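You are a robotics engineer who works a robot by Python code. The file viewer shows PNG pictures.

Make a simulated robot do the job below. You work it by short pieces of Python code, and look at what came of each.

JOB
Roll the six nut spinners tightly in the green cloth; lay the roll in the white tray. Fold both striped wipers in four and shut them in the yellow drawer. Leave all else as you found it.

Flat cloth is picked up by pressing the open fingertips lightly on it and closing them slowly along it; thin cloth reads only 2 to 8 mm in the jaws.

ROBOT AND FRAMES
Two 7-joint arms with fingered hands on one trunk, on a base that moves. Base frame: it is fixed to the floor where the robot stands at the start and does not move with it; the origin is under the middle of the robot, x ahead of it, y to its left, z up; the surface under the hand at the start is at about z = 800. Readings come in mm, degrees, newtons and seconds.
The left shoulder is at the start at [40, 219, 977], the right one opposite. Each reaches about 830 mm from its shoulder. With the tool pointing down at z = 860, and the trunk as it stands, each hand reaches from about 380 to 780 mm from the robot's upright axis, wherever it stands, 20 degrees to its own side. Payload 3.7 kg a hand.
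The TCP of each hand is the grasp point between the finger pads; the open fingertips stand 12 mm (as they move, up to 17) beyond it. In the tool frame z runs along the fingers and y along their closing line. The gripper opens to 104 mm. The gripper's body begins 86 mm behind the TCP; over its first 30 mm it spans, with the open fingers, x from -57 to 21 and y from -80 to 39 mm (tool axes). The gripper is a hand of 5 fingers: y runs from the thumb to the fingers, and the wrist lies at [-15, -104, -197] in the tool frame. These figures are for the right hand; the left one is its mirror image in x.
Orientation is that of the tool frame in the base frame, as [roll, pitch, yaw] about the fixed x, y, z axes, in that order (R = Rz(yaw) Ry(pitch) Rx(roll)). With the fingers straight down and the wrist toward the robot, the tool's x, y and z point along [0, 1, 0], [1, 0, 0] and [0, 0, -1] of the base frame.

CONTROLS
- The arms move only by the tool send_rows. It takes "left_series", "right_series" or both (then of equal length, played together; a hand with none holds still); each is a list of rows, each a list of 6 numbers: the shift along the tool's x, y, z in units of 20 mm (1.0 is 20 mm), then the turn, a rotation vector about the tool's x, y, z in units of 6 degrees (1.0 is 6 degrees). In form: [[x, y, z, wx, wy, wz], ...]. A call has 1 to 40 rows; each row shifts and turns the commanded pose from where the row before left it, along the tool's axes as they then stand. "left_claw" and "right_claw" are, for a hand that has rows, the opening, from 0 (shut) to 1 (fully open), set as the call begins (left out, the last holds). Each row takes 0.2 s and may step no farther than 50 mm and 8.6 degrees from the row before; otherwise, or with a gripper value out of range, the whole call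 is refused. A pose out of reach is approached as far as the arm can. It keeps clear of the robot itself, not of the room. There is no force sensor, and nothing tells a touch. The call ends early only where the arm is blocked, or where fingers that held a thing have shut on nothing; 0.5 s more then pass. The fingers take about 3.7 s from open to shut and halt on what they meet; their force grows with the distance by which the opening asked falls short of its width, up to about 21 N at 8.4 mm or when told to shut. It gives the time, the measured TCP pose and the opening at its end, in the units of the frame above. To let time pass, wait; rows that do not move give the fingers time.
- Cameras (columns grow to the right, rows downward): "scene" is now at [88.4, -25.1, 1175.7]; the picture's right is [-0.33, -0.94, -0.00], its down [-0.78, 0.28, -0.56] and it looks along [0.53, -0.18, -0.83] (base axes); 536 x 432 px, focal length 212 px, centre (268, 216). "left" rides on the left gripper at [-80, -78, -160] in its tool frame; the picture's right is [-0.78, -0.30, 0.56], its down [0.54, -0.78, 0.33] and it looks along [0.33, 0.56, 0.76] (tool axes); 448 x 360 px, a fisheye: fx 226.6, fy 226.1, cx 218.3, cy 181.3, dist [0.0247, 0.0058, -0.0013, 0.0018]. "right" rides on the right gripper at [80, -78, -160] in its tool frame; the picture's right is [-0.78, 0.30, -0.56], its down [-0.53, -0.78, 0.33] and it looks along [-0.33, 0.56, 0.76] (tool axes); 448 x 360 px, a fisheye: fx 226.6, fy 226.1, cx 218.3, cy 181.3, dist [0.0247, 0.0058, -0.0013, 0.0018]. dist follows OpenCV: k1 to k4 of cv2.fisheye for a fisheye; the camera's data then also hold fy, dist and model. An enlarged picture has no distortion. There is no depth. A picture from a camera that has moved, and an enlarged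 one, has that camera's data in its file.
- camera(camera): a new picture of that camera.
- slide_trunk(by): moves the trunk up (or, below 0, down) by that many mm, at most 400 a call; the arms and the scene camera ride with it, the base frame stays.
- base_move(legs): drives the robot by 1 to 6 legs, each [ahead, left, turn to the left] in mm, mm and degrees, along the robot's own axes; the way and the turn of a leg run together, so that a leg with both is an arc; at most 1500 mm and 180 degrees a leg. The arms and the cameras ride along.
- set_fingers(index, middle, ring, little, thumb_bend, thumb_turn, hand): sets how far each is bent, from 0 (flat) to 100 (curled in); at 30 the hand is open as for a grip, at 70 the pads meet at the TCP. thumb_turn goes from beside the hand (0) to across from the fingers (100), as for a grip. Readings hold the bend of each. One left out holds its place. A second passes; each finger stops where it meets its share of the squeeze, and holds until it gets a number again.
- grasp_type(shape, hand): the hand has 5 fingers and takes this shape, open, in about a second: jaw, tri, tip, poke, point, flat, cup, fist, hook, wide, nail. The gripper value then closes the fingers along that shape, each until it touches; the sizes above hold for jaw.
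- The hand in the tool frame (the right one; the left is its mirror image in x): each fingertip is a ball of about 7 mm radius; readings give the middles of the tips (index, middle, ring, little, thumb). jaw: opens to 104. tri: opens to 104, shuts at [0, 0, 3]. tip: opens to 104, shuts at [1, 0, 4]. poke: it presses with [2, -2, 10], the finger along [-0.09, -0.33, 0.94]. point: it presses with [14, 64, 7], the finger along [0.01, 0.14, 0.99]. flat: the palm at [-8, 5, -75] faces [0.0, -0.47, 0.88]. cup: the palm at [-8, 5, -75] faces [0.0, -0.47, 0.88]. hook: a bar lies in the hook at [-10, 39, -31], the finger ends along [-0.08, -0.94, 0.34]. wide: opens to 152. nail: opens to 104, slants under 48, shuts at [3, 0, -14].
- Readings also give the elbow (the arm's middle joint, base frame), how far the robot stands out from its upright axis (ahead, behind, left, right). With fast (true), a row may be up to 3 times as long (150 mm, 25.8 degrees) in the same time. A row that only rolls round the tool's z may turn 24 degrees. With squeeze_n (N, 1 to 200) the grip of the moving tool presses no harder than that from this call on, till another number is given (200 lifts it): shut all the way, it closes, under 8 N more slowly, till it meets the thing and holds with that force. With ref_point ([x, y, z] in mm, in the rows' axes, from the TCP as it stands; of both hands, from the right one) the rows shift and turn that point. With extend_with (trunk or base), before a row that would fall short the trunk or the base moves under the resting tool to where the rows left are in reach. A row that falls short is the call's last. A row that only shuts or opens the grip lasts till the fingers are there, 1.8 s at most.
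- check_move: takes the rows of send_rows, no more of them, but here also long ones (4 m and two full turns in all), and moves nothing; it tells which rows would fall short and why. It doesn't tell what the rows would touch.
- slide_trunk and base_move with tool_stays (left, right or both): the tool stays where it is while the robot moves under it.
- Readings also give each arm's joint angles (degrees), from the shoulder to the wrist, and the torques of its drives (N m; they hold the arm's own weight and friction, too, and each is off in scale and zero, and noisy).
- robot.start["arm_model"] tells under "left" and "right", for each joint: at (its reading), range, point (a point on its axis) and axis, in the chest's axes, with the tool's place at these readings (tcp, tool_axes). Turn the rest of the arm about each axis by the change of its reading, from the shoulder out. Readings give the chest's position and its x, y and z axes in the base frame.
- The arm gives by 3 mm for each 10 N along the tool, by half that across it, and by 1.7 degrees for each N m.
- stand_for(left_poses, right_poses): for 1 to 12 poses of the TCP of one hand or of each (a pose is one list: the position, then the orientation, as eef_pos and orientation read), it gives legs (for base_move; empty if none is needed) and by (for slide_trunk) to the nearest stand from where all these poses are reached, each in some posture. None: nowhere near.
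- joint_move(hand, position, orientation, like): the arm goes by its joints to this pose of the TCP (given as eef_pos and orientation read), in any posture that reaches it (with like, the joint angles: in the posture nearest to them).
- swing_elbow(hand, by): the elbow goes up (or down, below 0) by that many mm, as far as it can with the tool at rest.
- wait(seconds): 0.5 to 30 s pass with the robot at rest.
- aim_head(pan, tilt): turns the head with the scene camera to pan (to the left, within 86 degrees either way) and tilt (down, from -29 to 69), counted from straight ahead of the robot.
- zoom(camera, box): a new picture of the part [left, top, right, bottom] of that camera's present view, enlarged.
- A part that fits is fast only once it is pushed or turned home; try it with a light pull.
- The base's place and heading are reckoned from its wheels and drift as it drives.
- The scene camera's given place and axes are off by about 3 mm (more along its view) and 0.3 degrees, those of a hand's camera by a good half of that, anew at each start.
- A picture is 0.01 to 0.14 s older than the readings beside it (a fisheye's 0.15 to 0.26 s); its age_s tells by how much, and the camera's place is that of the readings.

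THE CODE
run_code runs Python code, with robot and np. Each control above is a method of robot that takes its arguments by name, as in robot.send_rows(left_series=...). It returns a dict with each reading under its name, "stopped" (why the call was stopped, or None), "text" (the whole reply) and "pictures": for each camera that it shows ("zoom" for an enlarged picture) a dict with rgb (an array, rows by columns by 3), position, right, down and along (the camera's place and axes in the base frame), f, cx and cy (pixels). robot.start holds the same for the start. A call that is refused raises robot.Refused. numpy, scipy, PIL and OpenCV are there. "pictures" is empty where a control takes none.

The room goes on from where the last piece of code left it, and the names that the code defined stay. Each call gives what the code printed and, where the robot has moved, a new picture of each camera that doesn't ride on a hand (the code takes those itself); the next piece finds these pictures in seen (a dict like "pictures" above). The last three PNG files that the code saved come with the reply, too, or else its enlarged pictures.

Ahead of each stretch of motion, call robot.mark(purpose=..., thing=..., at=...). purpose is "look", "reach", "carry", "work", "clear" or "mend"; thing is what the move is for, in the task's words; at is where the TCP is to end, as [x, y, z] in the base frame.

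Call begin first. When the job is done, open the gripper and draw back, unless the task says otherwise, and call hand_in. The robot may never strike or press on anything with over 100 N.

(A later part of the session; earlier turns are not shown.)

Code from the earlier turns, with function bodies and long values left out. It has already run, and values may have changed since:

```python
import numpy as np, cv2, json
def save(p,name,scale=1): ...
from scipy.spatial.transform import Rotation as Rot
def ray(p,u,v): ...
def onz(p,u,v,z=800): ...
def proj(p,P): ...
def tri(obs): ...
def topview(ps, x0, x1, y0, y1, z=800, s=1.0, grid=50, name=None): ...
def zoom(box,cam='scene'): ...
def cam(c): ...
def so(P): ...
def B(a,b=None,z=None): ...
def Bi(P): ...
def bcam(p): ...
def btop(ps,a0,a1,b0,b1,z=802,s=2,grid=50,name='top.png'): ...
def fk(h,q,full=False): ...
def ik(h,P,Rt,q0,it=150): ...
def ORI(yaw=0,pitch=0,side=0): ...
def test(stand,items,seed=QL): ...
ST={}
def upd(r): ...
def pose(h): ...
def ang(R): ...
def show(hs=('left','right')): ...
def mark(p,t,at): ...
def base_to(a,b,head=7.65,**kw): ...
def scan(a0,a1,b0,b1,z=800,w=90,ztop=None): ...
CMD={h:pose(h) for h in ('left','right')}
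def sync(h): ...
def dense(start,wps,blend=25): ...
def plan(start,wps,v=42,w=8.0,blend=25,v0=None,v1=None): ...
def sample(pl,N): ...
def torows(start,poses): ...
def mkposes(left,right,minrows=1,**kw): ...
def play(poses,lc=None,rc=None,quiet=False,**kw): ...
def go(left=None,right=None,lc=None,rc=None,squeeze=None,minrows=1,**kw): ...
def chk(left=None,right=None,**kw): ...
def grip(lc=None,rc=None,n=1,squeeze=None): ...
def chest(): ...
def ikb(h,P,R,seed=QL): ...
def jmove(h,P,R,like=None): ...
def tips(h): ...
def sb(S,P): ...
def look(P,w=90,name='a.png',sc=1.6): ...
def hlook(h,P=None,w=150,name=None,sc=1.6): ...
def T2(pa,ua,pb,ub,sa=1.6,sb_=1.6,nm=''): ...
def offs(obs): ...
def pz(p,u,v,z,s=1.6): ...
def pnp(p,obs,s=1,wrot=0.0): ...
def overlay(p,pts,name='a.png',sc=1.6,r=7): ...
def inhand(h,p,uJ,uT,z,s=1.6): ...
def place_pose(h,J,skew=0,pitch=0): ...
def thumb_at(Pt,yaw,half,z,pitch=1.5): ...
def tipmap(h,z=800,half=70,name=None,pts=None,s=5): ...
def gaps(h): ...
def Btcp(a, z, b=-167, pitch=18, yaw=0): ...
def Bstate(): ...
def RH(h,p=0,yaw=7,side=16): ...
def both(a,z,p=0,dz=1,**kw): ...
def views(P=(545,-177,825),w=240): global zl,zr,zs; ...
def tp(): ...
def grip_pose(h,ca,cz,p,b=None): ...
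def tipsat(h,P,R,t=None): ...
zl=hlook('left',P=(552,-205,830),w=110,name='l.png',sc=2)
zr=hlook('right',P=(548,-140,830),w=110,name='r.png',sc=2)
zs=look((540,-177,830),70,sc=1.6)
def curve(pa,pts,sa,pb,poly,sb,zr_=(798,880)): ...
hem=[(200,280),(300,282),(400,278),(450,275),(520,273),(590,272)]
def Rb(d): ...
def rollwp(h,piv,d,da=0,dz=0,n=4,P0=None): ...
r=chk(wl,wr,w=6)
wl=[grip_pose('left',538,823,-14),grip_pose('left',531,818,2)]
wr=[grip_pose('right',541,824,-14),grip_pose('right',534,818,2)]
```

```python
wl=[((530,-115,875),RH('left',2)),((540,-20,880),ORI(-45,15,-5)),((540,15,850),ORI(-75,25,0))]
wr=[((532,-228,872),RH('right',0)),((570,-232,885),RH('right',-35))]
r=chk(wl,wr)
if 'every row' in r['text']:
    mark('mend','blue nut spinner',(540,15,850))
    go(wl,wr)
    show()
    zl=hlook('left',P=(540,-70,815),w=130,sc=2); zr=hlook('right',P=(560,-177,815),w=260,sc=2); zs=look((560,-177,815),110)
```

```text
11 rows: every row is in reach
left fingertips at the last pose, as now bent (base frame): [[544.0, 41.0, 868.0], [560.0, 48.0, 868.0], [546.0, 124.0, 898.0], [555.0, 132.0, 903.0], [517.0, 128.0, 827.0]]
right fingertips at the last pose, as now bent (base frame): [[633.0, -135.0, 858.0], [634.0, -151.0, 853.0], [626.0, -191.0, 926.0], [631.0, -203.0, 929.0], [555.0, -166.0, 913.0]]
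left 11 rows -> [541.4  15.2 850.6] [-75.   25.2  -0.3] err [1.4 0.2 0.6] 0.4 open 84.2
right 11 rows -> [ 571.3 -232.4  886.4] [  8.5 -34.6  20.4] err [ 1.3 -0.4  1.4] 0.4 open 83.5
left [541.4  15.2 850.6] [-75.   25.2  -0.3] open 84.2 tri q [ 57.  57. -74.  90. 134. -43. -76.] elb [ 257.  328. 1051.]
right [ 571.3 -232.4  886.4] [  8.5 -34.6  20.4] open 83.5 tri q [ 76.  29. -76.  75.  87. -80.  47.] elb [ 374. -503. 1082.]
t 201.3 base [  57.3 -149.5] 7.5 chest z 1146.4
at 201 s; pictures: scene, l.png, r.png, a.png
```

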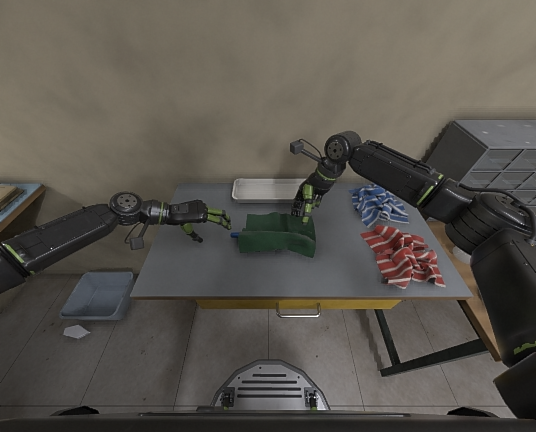

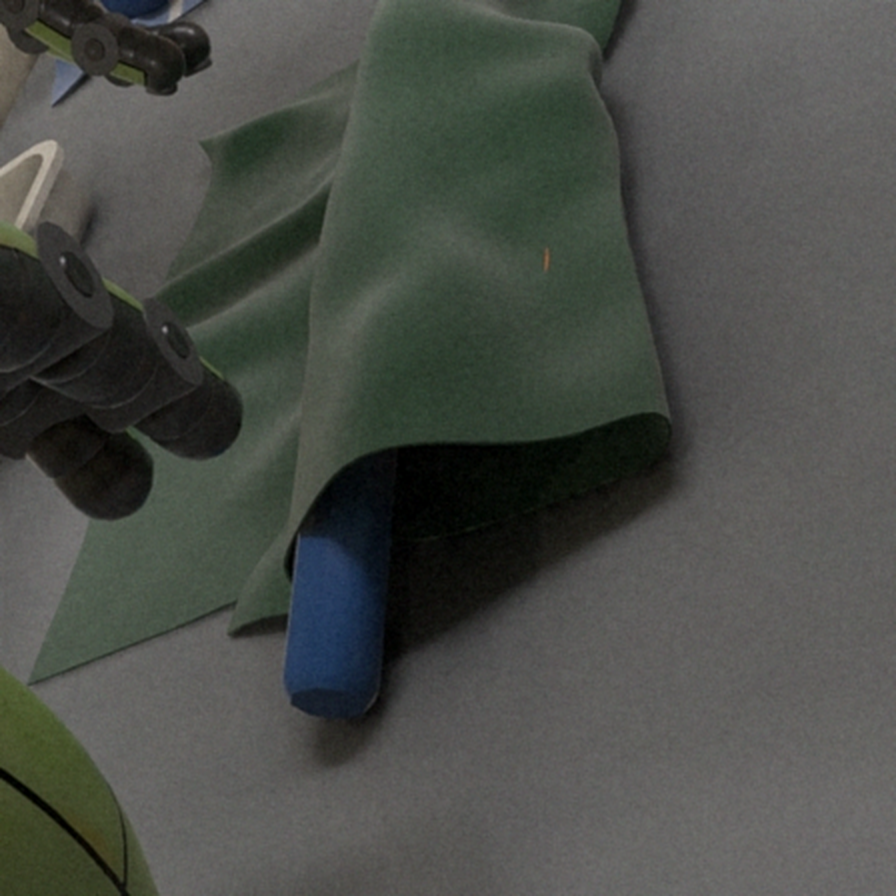

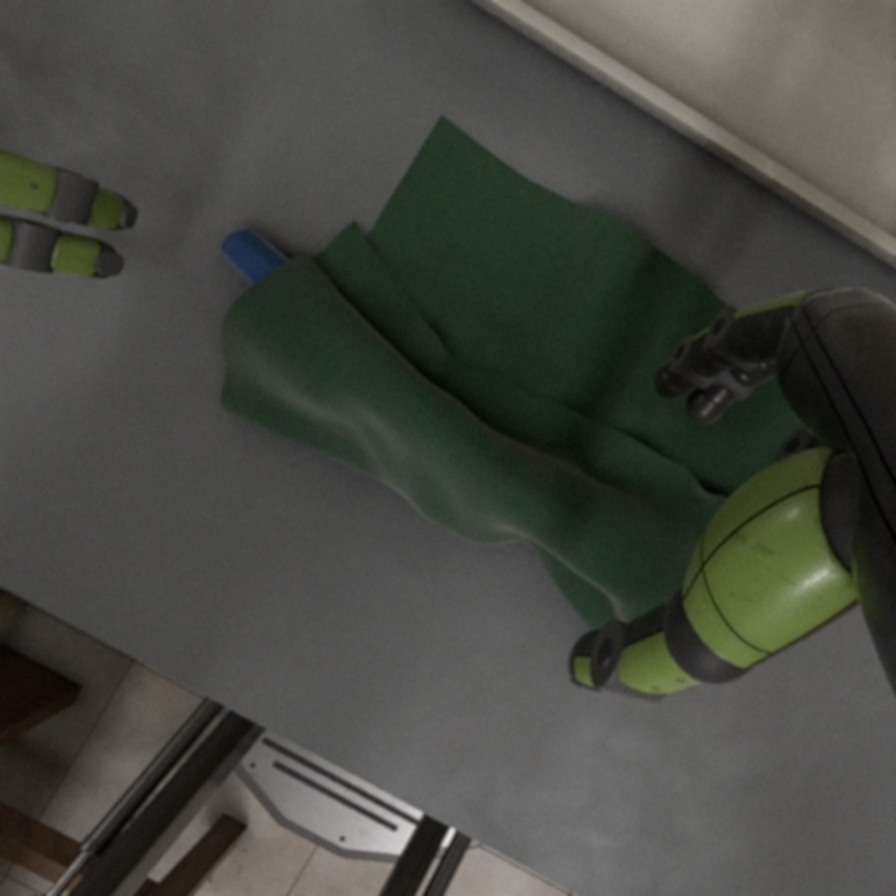

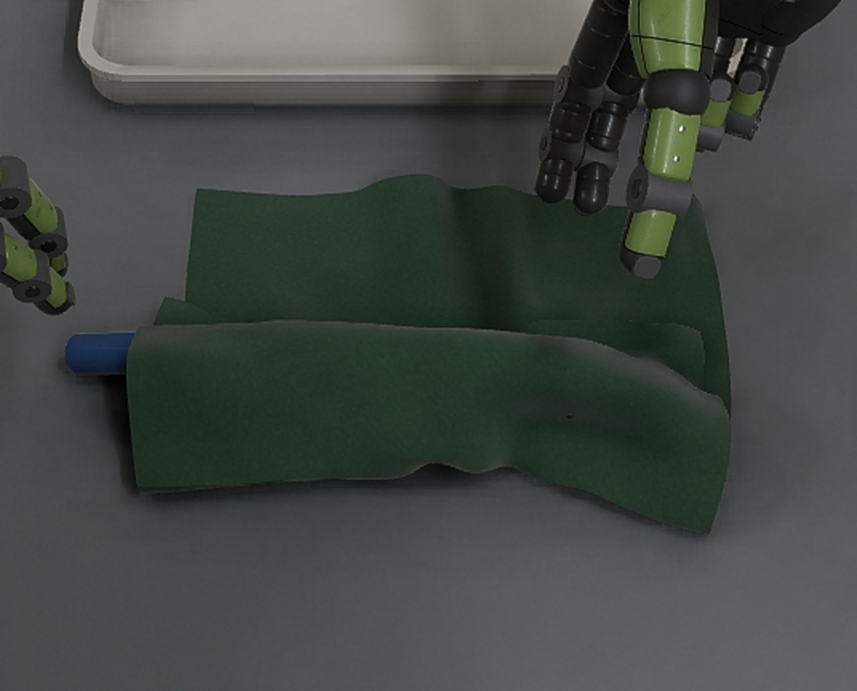

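```python
T2(zl,(330,700),zs,(68,354),2,1.6,'blue butt centre')
T2(zr,(228,243),zs,(68,354),2,1.6,'blue butt centre')
T2(zl,(228,635),zs,(163,298),2,1.6,'flap corner L'); T2(zr,(355,222),zs,(163,298),2,1.6,'flap corner L')
T2(zl,(28,683),zs,(197,189),2,1.6,'far corner L'); T2(zr,(443,117),zs,(197,189),2,1.6,'far corner L')
T2(zl,(668,432),zs,(138,490),2,1.6,'bight L'); T2(zr,(222,405),zs,(138,490),2,1.6,'bight L')
T2(zl,(547,260),zr,(0,0),2,2,'x')
T2(zr,(520,541),zs,(430,465),2,1.6,'rear notch')
for u,v in [(355,222),(450,360),(580,405),(700,475)]: print('flap edge',np.round(pz(zr,u,v,807,2)))
for u,v in [(318,255),(420,370),(500,425),(600,475)]: print('front sil',np.round(pz(zr,u,v,822,2)))
for u,v in [(222,405),(370,475),(480,545),(540,560),(590,620)]: print('rear sil',np.round(pz(zr,u,v,810,2)))
for u,v in [(200,322),(300,320),(400,326),(500,332),(580,342),(650,365)]: print('top sil',np.round(pz(zs,u,v,825)),np.round(pz(zs,u,v,840)))
print(np.round(Bi(zr['position'])))
btop([zr],460,720,-330,-10,812,3,20,'top.png');
```

```text
blue butt centre [564.5 -27.3 806.5] [1.3 1.3]
blue butt centre [562.5 -26.6 813.6] [2.3 2.3]
flap corner L [601.1 -62.9 798. ] [1. 1.]
flap corner L [598.5 -62.2 804.5] [1.7 1.7]
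far corner L [664.8 -73.6 797.8] [1.1 1.1]
far corner L [658.5 -73.2 807.9] [1.6 1.6]
bight L [499.9 -61.6 805.4] [1.3 1.3]
bight L [499.7 -59.4 811.5] [3.5 3.5]
x [543.3  -8.5 884.5] [63. 63.]
rear notch [ 513.  -186.4  803.7] [11.2 11.2]
flap edge [599. -62. 807.]
flap edge [ 568. -129.  807.]
flap edge [ 581. -189.  807.]
flap edge [ 581. -253.  807.]
front sil [580. -64. 822.]
front sil [ 560. -124.  822.]
front sil [ 557. -165.  822.]
front sil [ 560. -213.  822.]
rear sil [500. -55. 810.]
rear sil [ 506. -125.  810.]
rear sil [ 503. -183.  810.]
rear sil [ 511. -210.  810.]
rear sil [ 499. -244.  810.]
top sil [568. -83. 825.] [557. -85. 840.]
top sil [ 570. -123.  825.] [ 558. -124.  840.]
top sil [ 566. -164.  825.] [ 555. -163.  840.]
top sil [ 563. -204.  825.] [ 552. -203.  840.]
top sil [ 558. -236.  825.] [ 547. -234.  840.]
top sil [ 547. -263.  825.] [ 536. -260.  840.]
[ 605. -208. 1077.]
at 201 s; pictures: top.png
```

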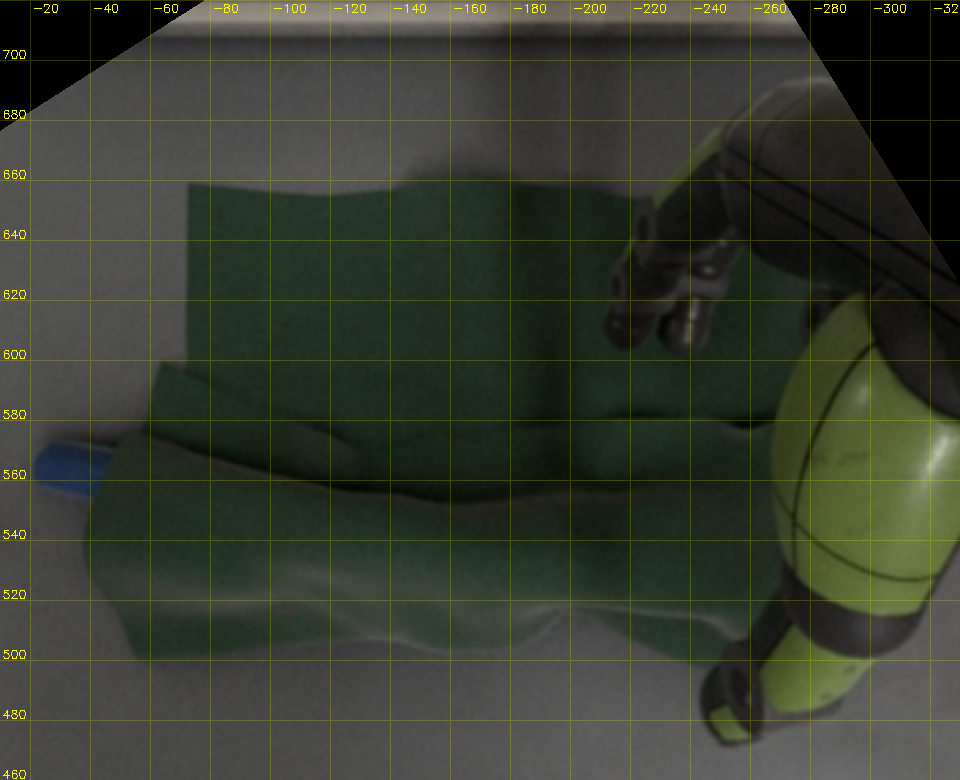

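```python
p0=pz(zl,333,690,811,2); p1=pz(zl,350,500,811,2); print(p0,p1,np.degrees(np.arctan2(p1[1]-p0[1],p1[0]-p0[0])))
R=ORI(-82,24,0)
def fpose(F,R,off=(0,8,4)): return np.array(F,float)-R@np.array(off,float),R
w=[fpose((564,-6,828),R),fpose((563.5,-13,816),R)]
r=chk(w)
mark('mend','blue nut spinner',(558,-60,816))
go(w,lc=2,minrows=14,squeeze=8)
print(np.round(tips('left')[[0,1,4]],1))
zl=hlook('left',P=(555,-50,815),w=130,sc=1.6); zr=hlook('right',P=(560,-50,815),w=110,sc=1.6); zs=look((560,-60,815),60)
```

```text
[558.58518994 -24.09505447 811.        ] [560.60437584 -70.92275634 811.        ] -87.53096555675974
2 rows: every row is in reach
left fingertips at the last pose, as now bent (base frame): [[563.0, 24.0, 833.0], [579.0, 28.0, 833.0], [575.0, 105.0, 864.0], [585.0, 112.0, 870.0], [547.0, 114.0, 794.0]]
left 14 rows -> [564.   -4.5 817. ] [-81.6  24.3  -0.3] err [ 1.8 -0.4  0.6] 0.5 open 0.0
[[ 5.562e+02 -9.600e+00  8.145e+02]
 [ 5.721e+02 -7.800e+00  8.148e+02]
 [ 5.635e+02  7.000e-01  8.113e+02]]
at 205 s; pictures: scene, l.png, r.png, a.png
```

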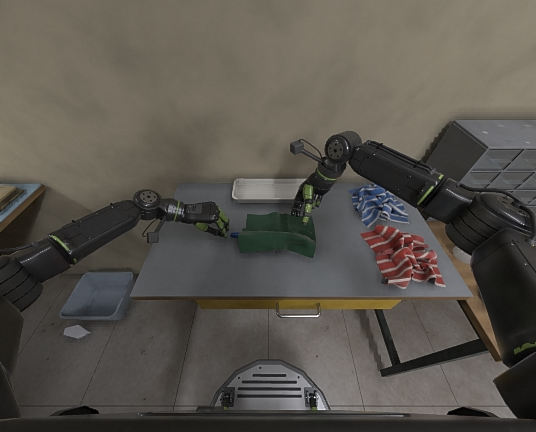

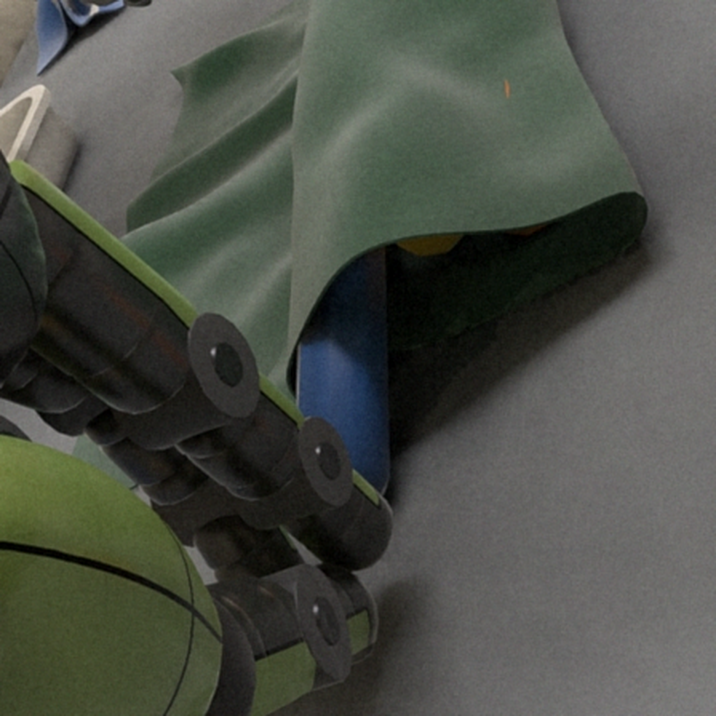

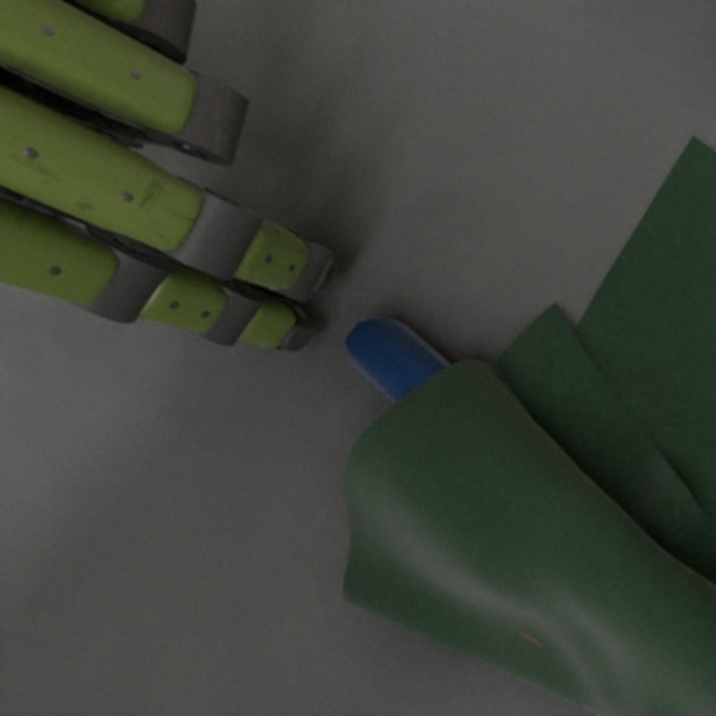

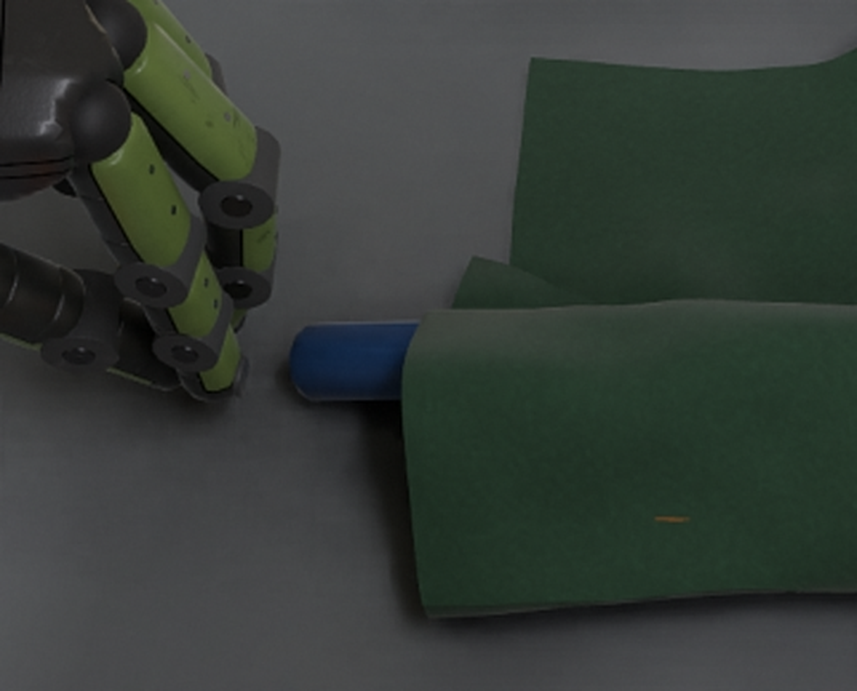

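```python
P,R=CMD['left']; Rn=ORI(-84,27,0)
go([(P+np.array([-3,-14,0]),Rn),(P+np.array([-4,-52,0.5]),Rn)],v=7)
print(np.round(tips('left')[[0,1,4]],1))
zl=hlook('left',P=(545,-90,815),w=150,sc=1.6); zr=hlook('right',P=(560,-150,815),w=230,sc=1.6); zs=look((560,-170,815),110)
```

```text
left 8 rows -> [559.2 -56.2 816.7] [-83.8  27.2  -0.2] err [ 0.9 -0.1 -0.2] 0.3 open 0.0
[[551.9 -62.2 813.9]
 [567.6 -59.6 815.2]
 [559.1 -51.5 811.6]]
at 207 s; pictures: scene, l.png, r.png, a.png
```

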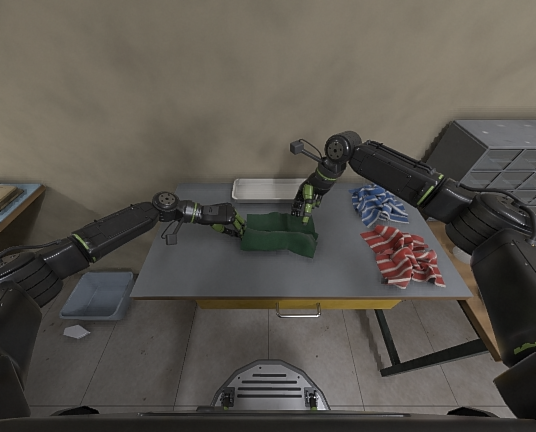

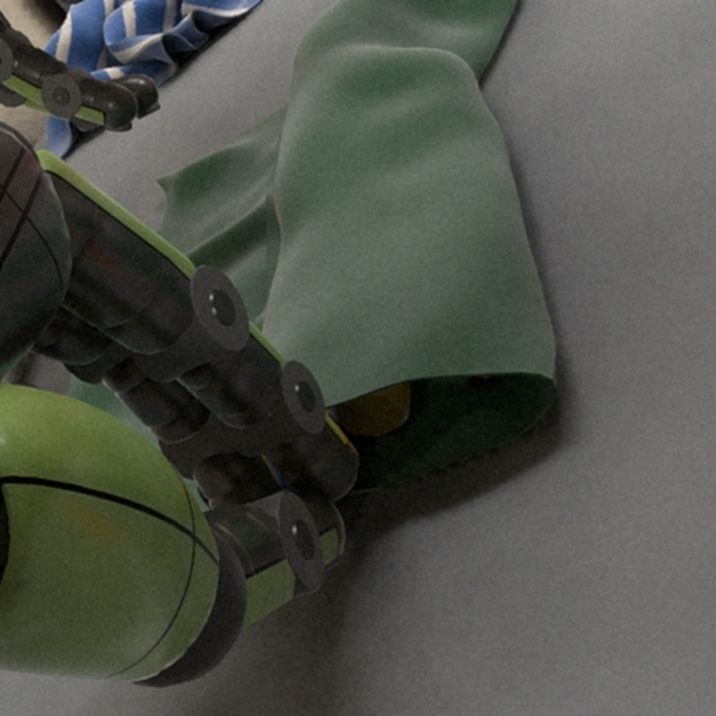

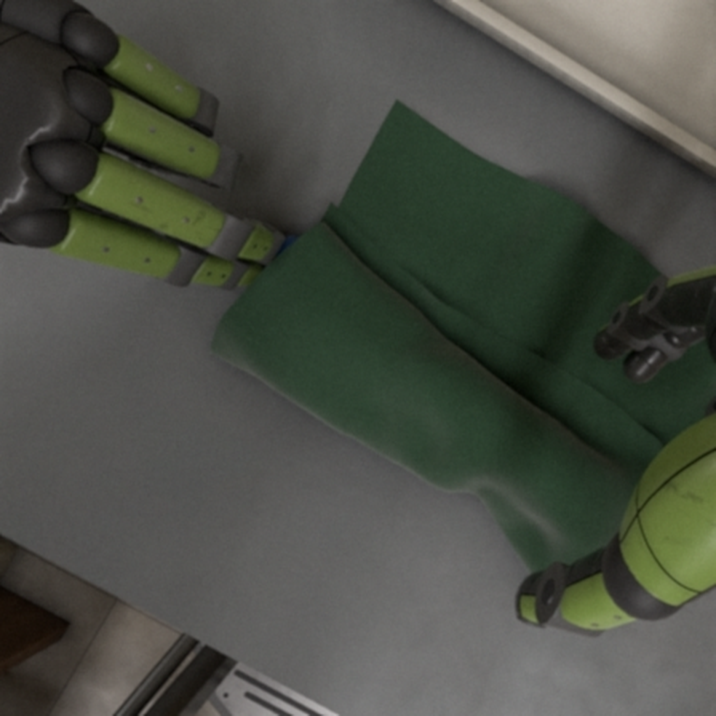

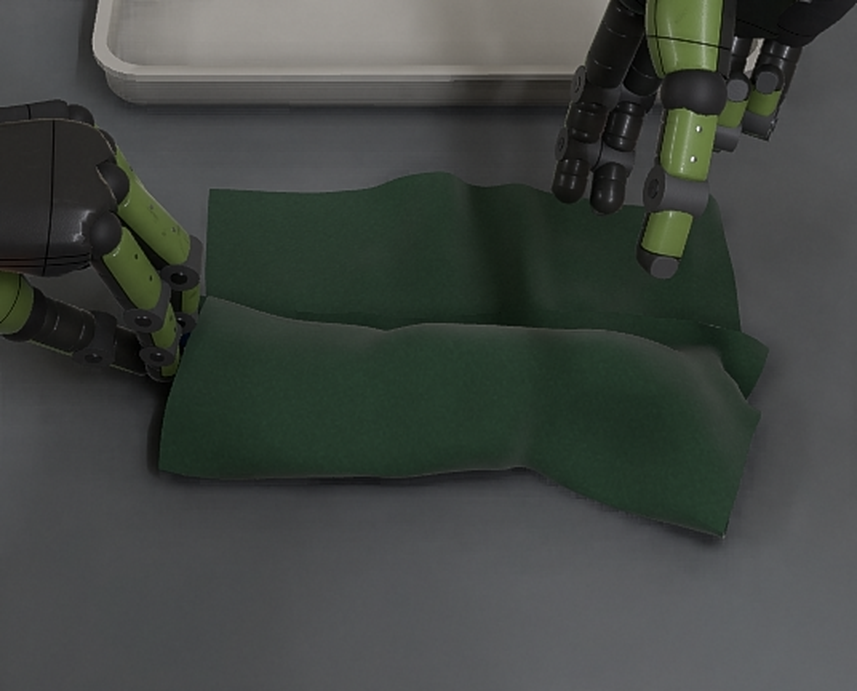

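```python
btop([zr],460,720,-330,-10,812,3,20,'top.png')
for u,v in [(205,297),(160,465),(520,467),(725,540),(768,348),(760,412),(210,190),(440,172),(712,197)]: print((u,v),np.round(pz(zs,u,v,805)))
for yaw,side in [(-86,12),(-86,-12),(-80,0)]:
    R=ORI(yaw,0,side); print('L',yaw,side,'z axis',np.round(R[:,2],2)); 
    for P in [(578,-177,818),(520,-170,832)]: print(ikb('left',P,R,np.array(ST['left_joint angles'])))
for yaw,side in [(86,12),(86,-12),(70,12)]:
    R=ORI(yaw,0,side); print('R',yaw,side,'z axis',np.round(R[:,2],2),ikb('right',(645,-180,812),R,np.array([57,57,-74,90,134,-43,-76])))
```

```text
(205, 297) [598. -75. 805.]
(160, 465) [513. -63. 805.]
(520, 467) [ 512. -205.  805.]
(725, 540) [ 480. -280.  805.]
(768, 348) [ 571. -311.  805.]
(760, 412) [ 538. -303.  805.]
(210, 190) [659. -73. 805.]
(440, 172) [ 670. -177.  805.]
(712, 197) [ 655. -299.  805.]
L -86 12 z axis [ 0.21  0.01 -0.98]
(array([ 66.99882928,  20.73283875, -79.95928093,  81.24059879,
        77.7807591 , -50.53864651, -34.49414198]), np.float64(2.2490618817082752e-13), np.float64(43.732838748663454))
(array([ 67.96690783,  27.31410293, -83.26012117,  98.06088153,
        70.70179247, -50.58692277, -20.46212547]), np.float64(2.9054846620886e-13), np.float64(45.93911847278936))
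L -86 -12 z axis [-0.21 -0.01 -0.98]
(array([ 66.33143228,   8.96812715, -68.96288124,  52.38423891,
        96.70208438, -71.59284279, -48.89023505]), np.float64(1.0832902181374126e-13), np.float64(31.968127145718277))
(array([ 65.06480218,  19.46242607, -73.26967314,  75.95216738,
        95.87928824, -66.9654678 , -35.21283179]), np.float64(3.3047560778918416e-13), np.float64(42.46242606808135))
L -80 0 z axis [ 0.  0. -1.]
(array([ 66.67935528,  17.52249606, -76.37190334,  72.46984239,
        86.25763754, -56.7765986 , -33.44047228]), np.float64(1.9378415033789475e-13), np.float64(40.52249605884168))
(array([ 67.92720966,  25.34817327, -80.90879916,  90.90000811,
        81.72910424, -54.28572963, -19.73198886]), np.float64(2.069929244611633e-13), np.float64(48.34817327252574))
R 86 12 z axis [-0.21  0.01 -0.98] (array([ 75.80874709,  -6.45955767, -57.76719691,   2.        ,
        94.76845181, -81.12458362, -81.29367025]), np.float64(6.264199104986477), np.float64(0.0))
R 86 -12 z axis [ 0.21 -0.01 -0.98] (array([ 65.18426615,  19.9647508 , -70.64181317,  63.60265395,
        87.31250012, -55.95543298, -57.39748052]), np.float64(3.284921232498869e-13), np.float64(42.96475080263573))
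R 70 12 z axis [-0.2   0.07 -0.98] (array([ 67.22360841,  10.40322722, -63.5235757 ,  39.77668509,
        94.8264968 , -68.61685989, -49.06352734]), np.float64(1.8793690717240951e-13), np.float64(33.403227219637174))
at 207 s; pictures: top.png
```

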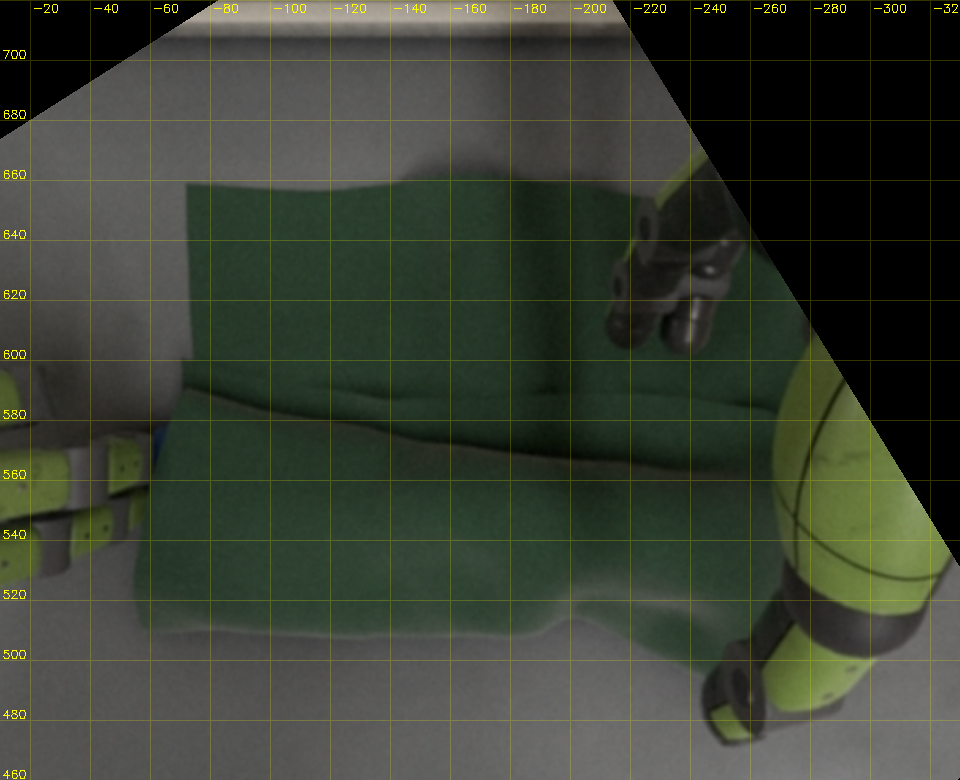

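```python
RF=ORI(-87,0,16); RP=ORI(82,0,3)
wl=[((560,-40,835),ORI(-84,22,0)),((575,-70,885),ORI(-86,10,10)),((596,-177,872),RF),((598,-177,823),RF)]
wr=[((610,-260,900),ORI(35,-10,12)),((660,-235,880),ORI(75,5,0)),((665,-200,850),ORI(80,3,0))]
r=chk(wl,wr,minrows=16)
ps=mkposes(wl,wr,16)
def hand_pts(h,P,R):
    s=1 if h=='right' else -1
    pts=[(x*s,y,z,0) for x in (-57,-18,21) for y in (-80,-20,39) for z in (-86,-129)]+[(80*s,-78,-160,27),(30*s,-90,-180,12),(-15*s,-104,-197,42),(-15*s,-60,-160,35),(8*s,50,-10,10),(-10*s,50,-10,10),(8*s,55,-45,10),(-45*s,40,-60,10),(0,-50,-10,10),(0,-60,-50,13)]
    pts=np.array(pts,float); return np.array(P)+pts[:,:3]@R.T,pts[:,3]
def clear(pl,pr):
    A,ra=hand_pts('left',*pl); Bp,rb=hand_pts('right',*pr)
    return (np.linalg.norm(A[:,None]-Bp[None],axis=2)-ra[:,None]-rb[None]).min()
print([round(clear(a,b)) for a,b in zip(ps['left'],ps['right'])])
print([np.round(p[0]).tolist() for p in ps['left']])
```

```text
16 rows: every row is in reach
left fingertips at the last pose, as now bent (base frame): [[612.0, -100.0, 818.0], [626.0, -97.0, 823.0], [623.0, -88.0, 889.0], [632.0, -86.0, 898.0], [617.0, -90.0, 821.0]]
right fingertips at the last pose, as now bent (base frame): [[681.0, -61.0, 850.0], [697.0, -62.0, 850.0], [711.0, -121.0, 906.0], [722.0, -123.0, 913.0], [685.0, -160.0, 846.0]]
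[124, 127, 123, 118, 112, 105, 94, 78, 63, 50, 34, 26, 21, 27, 34, 17]
[[559.0, -46.0, 828.0], [561.0, -44.0, 839.0], [564.0, -48.0, 848.0], [567.0, -54.0, 858.0], [570.0, -60.0, 868.0], [573.0, -67.0, 875.0], [576.0, -77.0, 881.0], [579.0, -93.0, 882.0], [583.0, -108.0, 880.0], [586.0, -124.0, 878.0], [589.0, -139.0, 877.0], [592.0, -155.0, 875.0], [595.0, -169.0, 869.0], [597.0, -176.0, 855.0], [597.0, -177.0, 839.0], [598.0, -177.0, 823.0]]
at 207 s; pictures: scene
```

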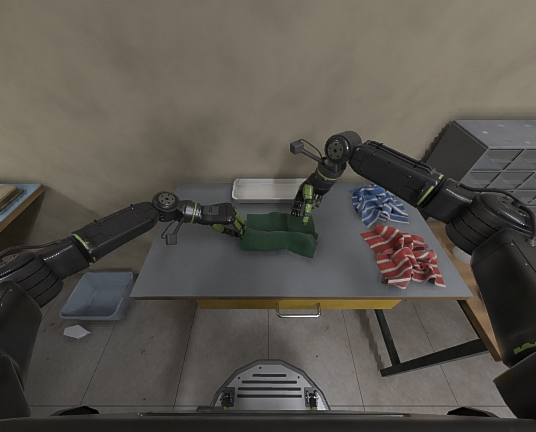

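```python
wl=[((560,-36,835),ORI(-84,22,0)),((575,-65,885),ORI(-86,10,10)),((596,-175,872),RF),((598,-177,823),RF)]
wr=[((615,-268,900),ORI(35,-10,12)),((662,-245,880),ORI(75,5,0)),((668,-215,850),ORI(78,5,0))]
mark('reach','green cloth',(598,-177,823))
go(wl,wr,lc=88,rc=66,minrows=16)
for h in ('left','right'): print(np.round(tips(h)[[0,1,4]],1).tolist())
zl=hlook('left',P=(570,-177,815),w=230,sc=1.6); zr=hlook('right',P=(590,-177,815),w=230,sc=1.6); zs=look((560,-170,815),110)
```

```text
left 16 rows -> [ 599.7 -177.1  823.5] [-86.8  -0.1  15.8] err [ 1.7 -0.1  0.5] 0.3 open 86.6
right 16 rows -> [ 669.4 -216.1  851.5] [77.7  4.9  0.2] err [ 1.4 -1.1  1.5] 0.3 open 65.5
[[594.5, -228.6, 817.0], [612.1, -228.5, 821.2], [597.6, -125.6, 820.5]]
[[670.0, -175.2, 850.8], [686.0, -177.9, 851.5], [661.2, -255.7, 845.1]]
at 212 s; pictures: scene, l.png, r.png, a.png
```

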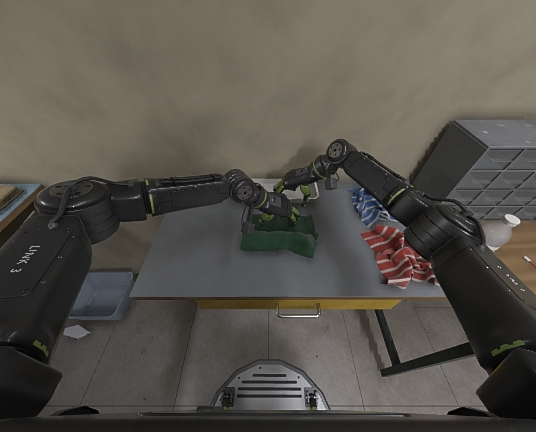

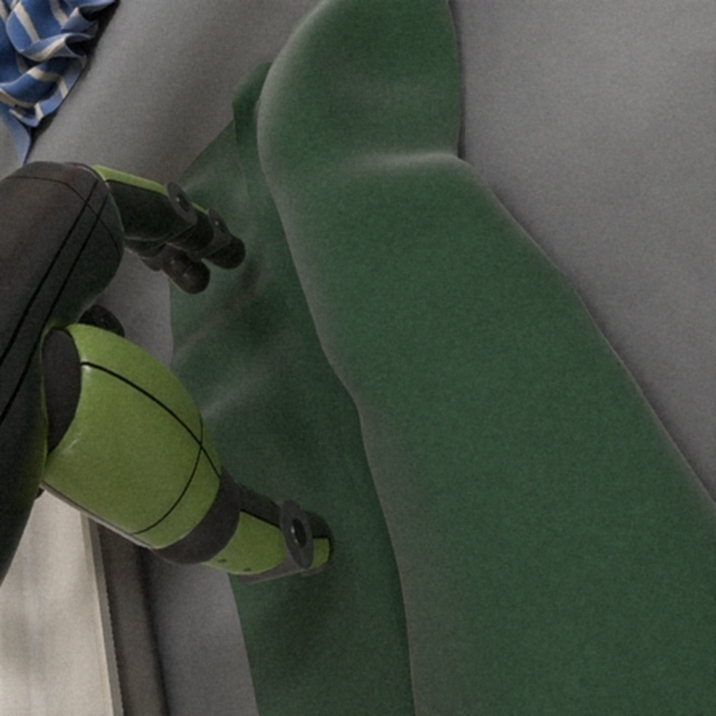

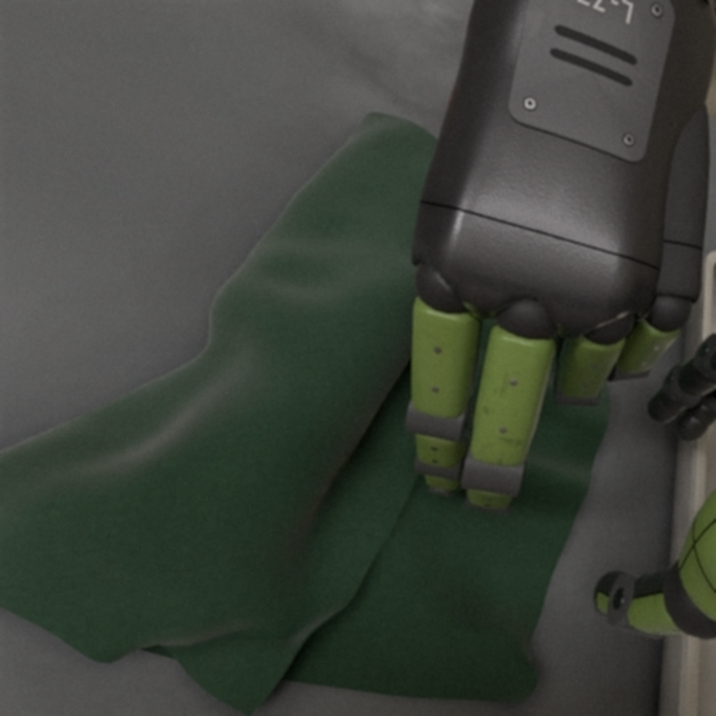

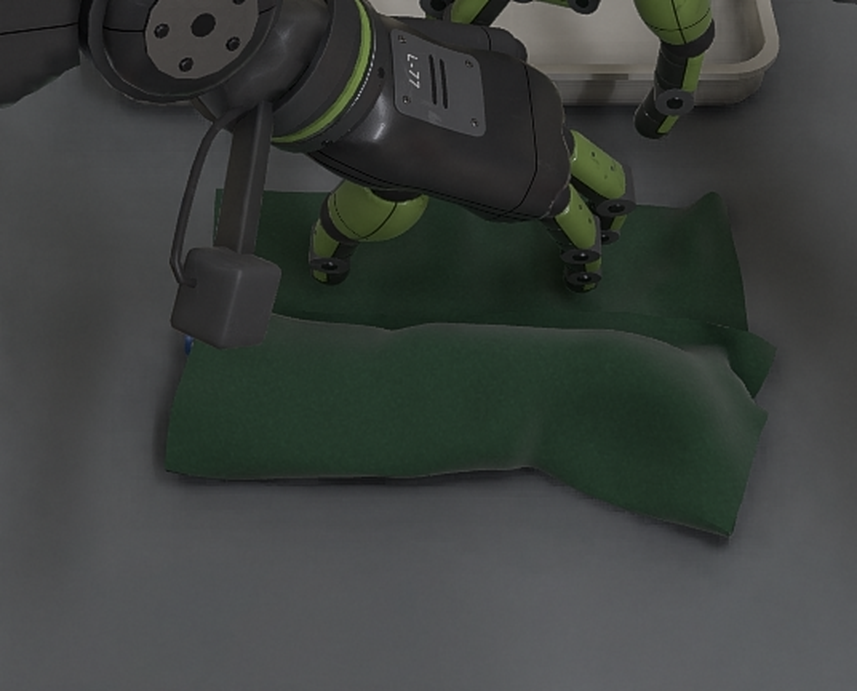

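```python
RP=ORI(82,0.3,0)
mark('work','green cloth',(571,-175,821))
go([((585,-177,820),RF),((571,-176,820.5),RF)],[((645,-188,828),RP),((640,-182,816),RP),((640,-182,807.5),RP)],v=9,minrows=7)
for h in ('left','right'): print(np.round(tips(h)[[0,1,4]],1).tolist())
zl=hlook('left',P=(560,-177,815),w=230,sc=1.6); zr=hlook('right',P=(560,-200,815),w=230,sc=1.6); zs=look((560,-170,815),110)
```

```text
left 8 rows -> [ 572.6 -175.8  821.7] [-86.8  -0.1  15.9] err [1.6 0.2 1.2] 0.2 open 90.1
right 8 rows -> [ 641.4 -182.1  811.1] [81.8  0.4 -0.1] err [ 1.4 -0.1  3.6] 0.3 open 65.5
[[567.5, -227.2, 815.2], [585.0, -227.2, 819.4], [571.4, -123.4, 819.1]]
[[639.1, -141.4, 807.2], [656.0, -143.3, 809.1], [635.9, -222.5, 807.9]]
at 214 s; pictures: scene, l.png, r.png, a.png
```

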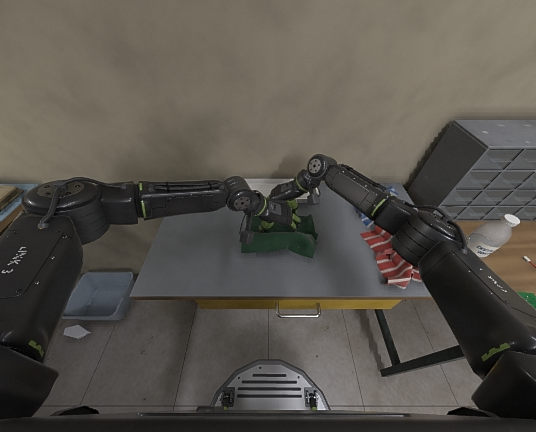

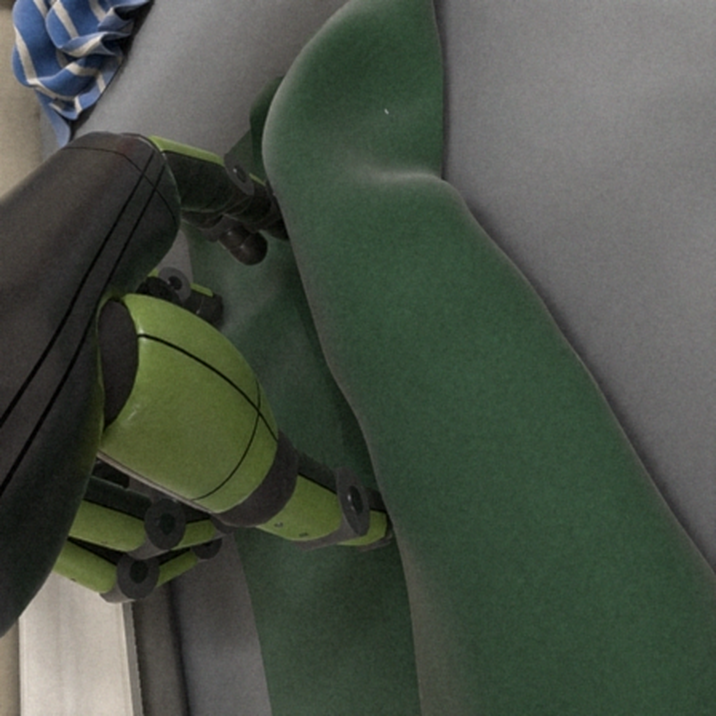

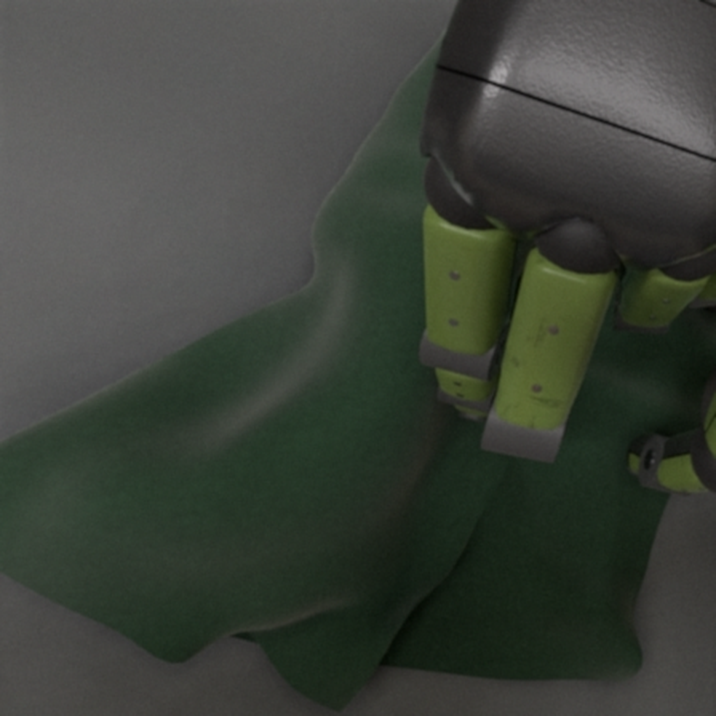

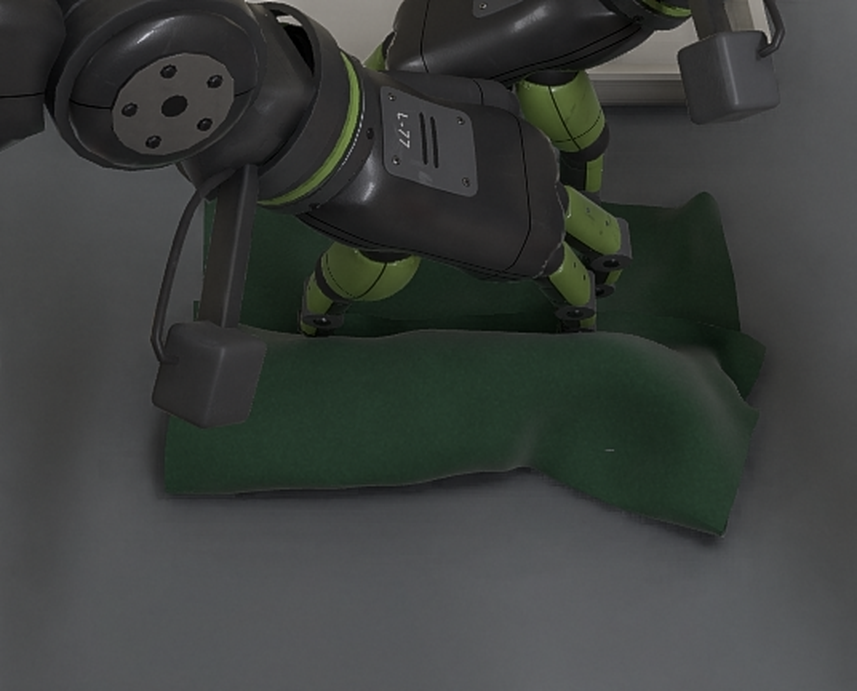

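```python
mark('work','green cloth',(546,-173,827))
go([((546,-173,827),RF)],v=4.5)
for h in ('left','right'): print(np.round(tips(h)[[0,1,4]],1).tolist())
zl=hlook('left',P=(540,-177,815),w=230,sc=1.6); zr=hlook('right',P=(540,-220,815),w=230,sc=1.6); zs=look((550,-170,815),110)
```

```text
left 6 rows -> [ 547.5 -173.   827.8] [-86.8  -0.1  15.8] err [ 1.5 -0.   0.8] 0.3 open 81.1
[[543.6, -220.8, 821.2], [559.9, -217.6, 826.3], [545.8, -124.3, 824.6]]
[[638.1, -140.8, 808.2], [656.1, -143.6, 807.3], [635.8, -222.3, 807.9]]
at 216 s; pictures: scene, l.png, r.png, a.png
```

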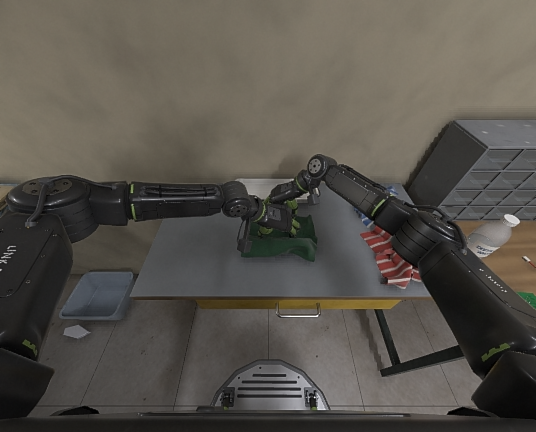

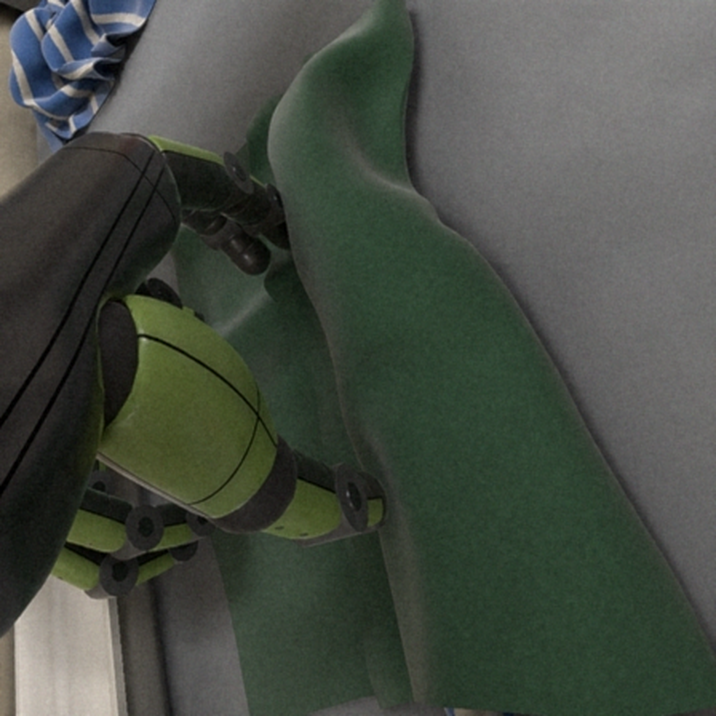

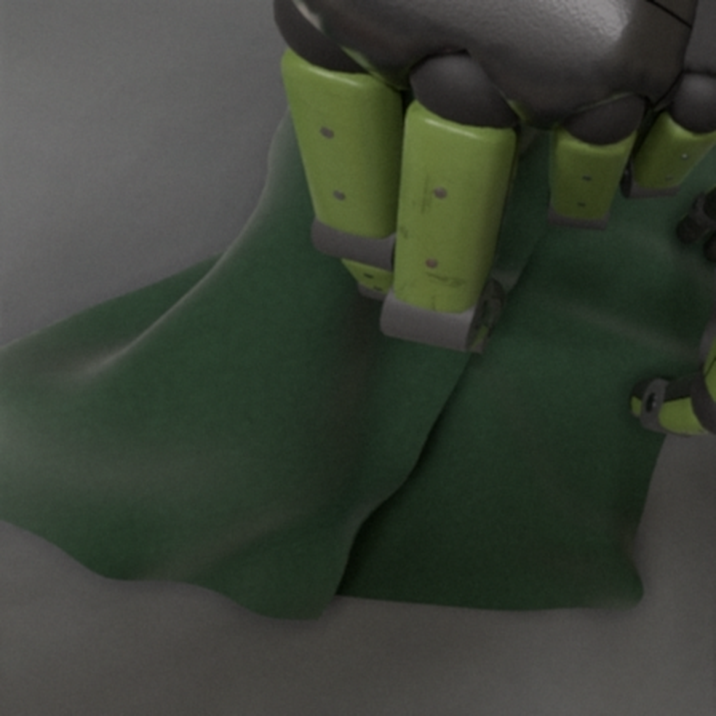

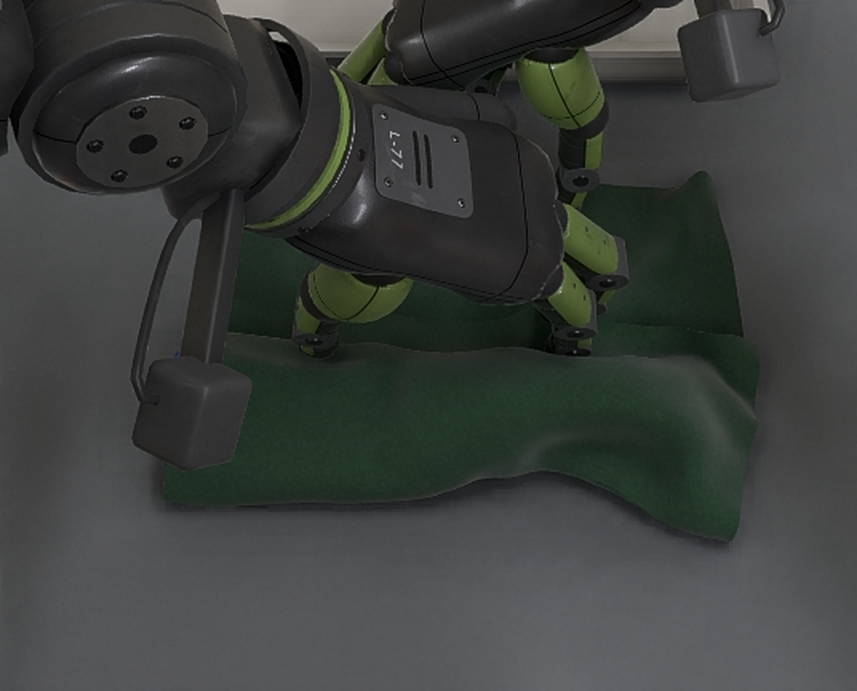

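```python
for u,v in [(470,355),(420,460),(345,570),(335,612),(545,230)]: print('flap edge R',np.round(pz(zr,u,v,807)))
for u,v in [(230,333),(400,318),(520,315),(650,325),(745,336)]: print('flap edge S',np.round(pz(zs,u,v,807)))
for u,v in [(170,500),(300,500),(420,495),(480,478),(550,470),(620,490),(730,540)]: print('rear S',np.round(pz(zs,u,v,809)))
for u,v in [(250,358),(400,350),(500,350),(650,358)]: print('top S',np.round(pz(zs,u,v,835)))
print(Bi(zl['position']))
c=cam('left'); btop([c,zl],450,680,-330,-30,815,3,20,'top.png');
```

```text
flap edge R [ 568. -224.  807.]
flap edge R [ 567. -255.  807.]
flap edge R [ 561. -281.  807.]
flap edge R [ 563. -290.  807.]
flap edge R [ 575. -171.  807.]
flap edge S [565. -88. 807.]
flap edge S [ 572. -159.  807.]
flap edge S [ 574. -208.  807.]
flap edge S [ 569. -262.  807.]
flap edge S [ 563. -301.  807.]
rear S [485. -70. 809.]
rear S [ 485. -120.  809.]
rear S [ 487. -165.  809.]
rear S [ 494. -188.  809.]
rear S [ 498. -215.  809.]
rear S [ 489. -241.  809.]
rear S [ 468. -280.  809.]
top S [ 532. -100.  835.]
top S [ 536. -158.  835.]
top S [ 536. -197.  835.]
top S [ 532. -254.  835.]
[ 423.25484035 -102.25434035  959.4       ]
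at 216 s; pictures: top.png
```

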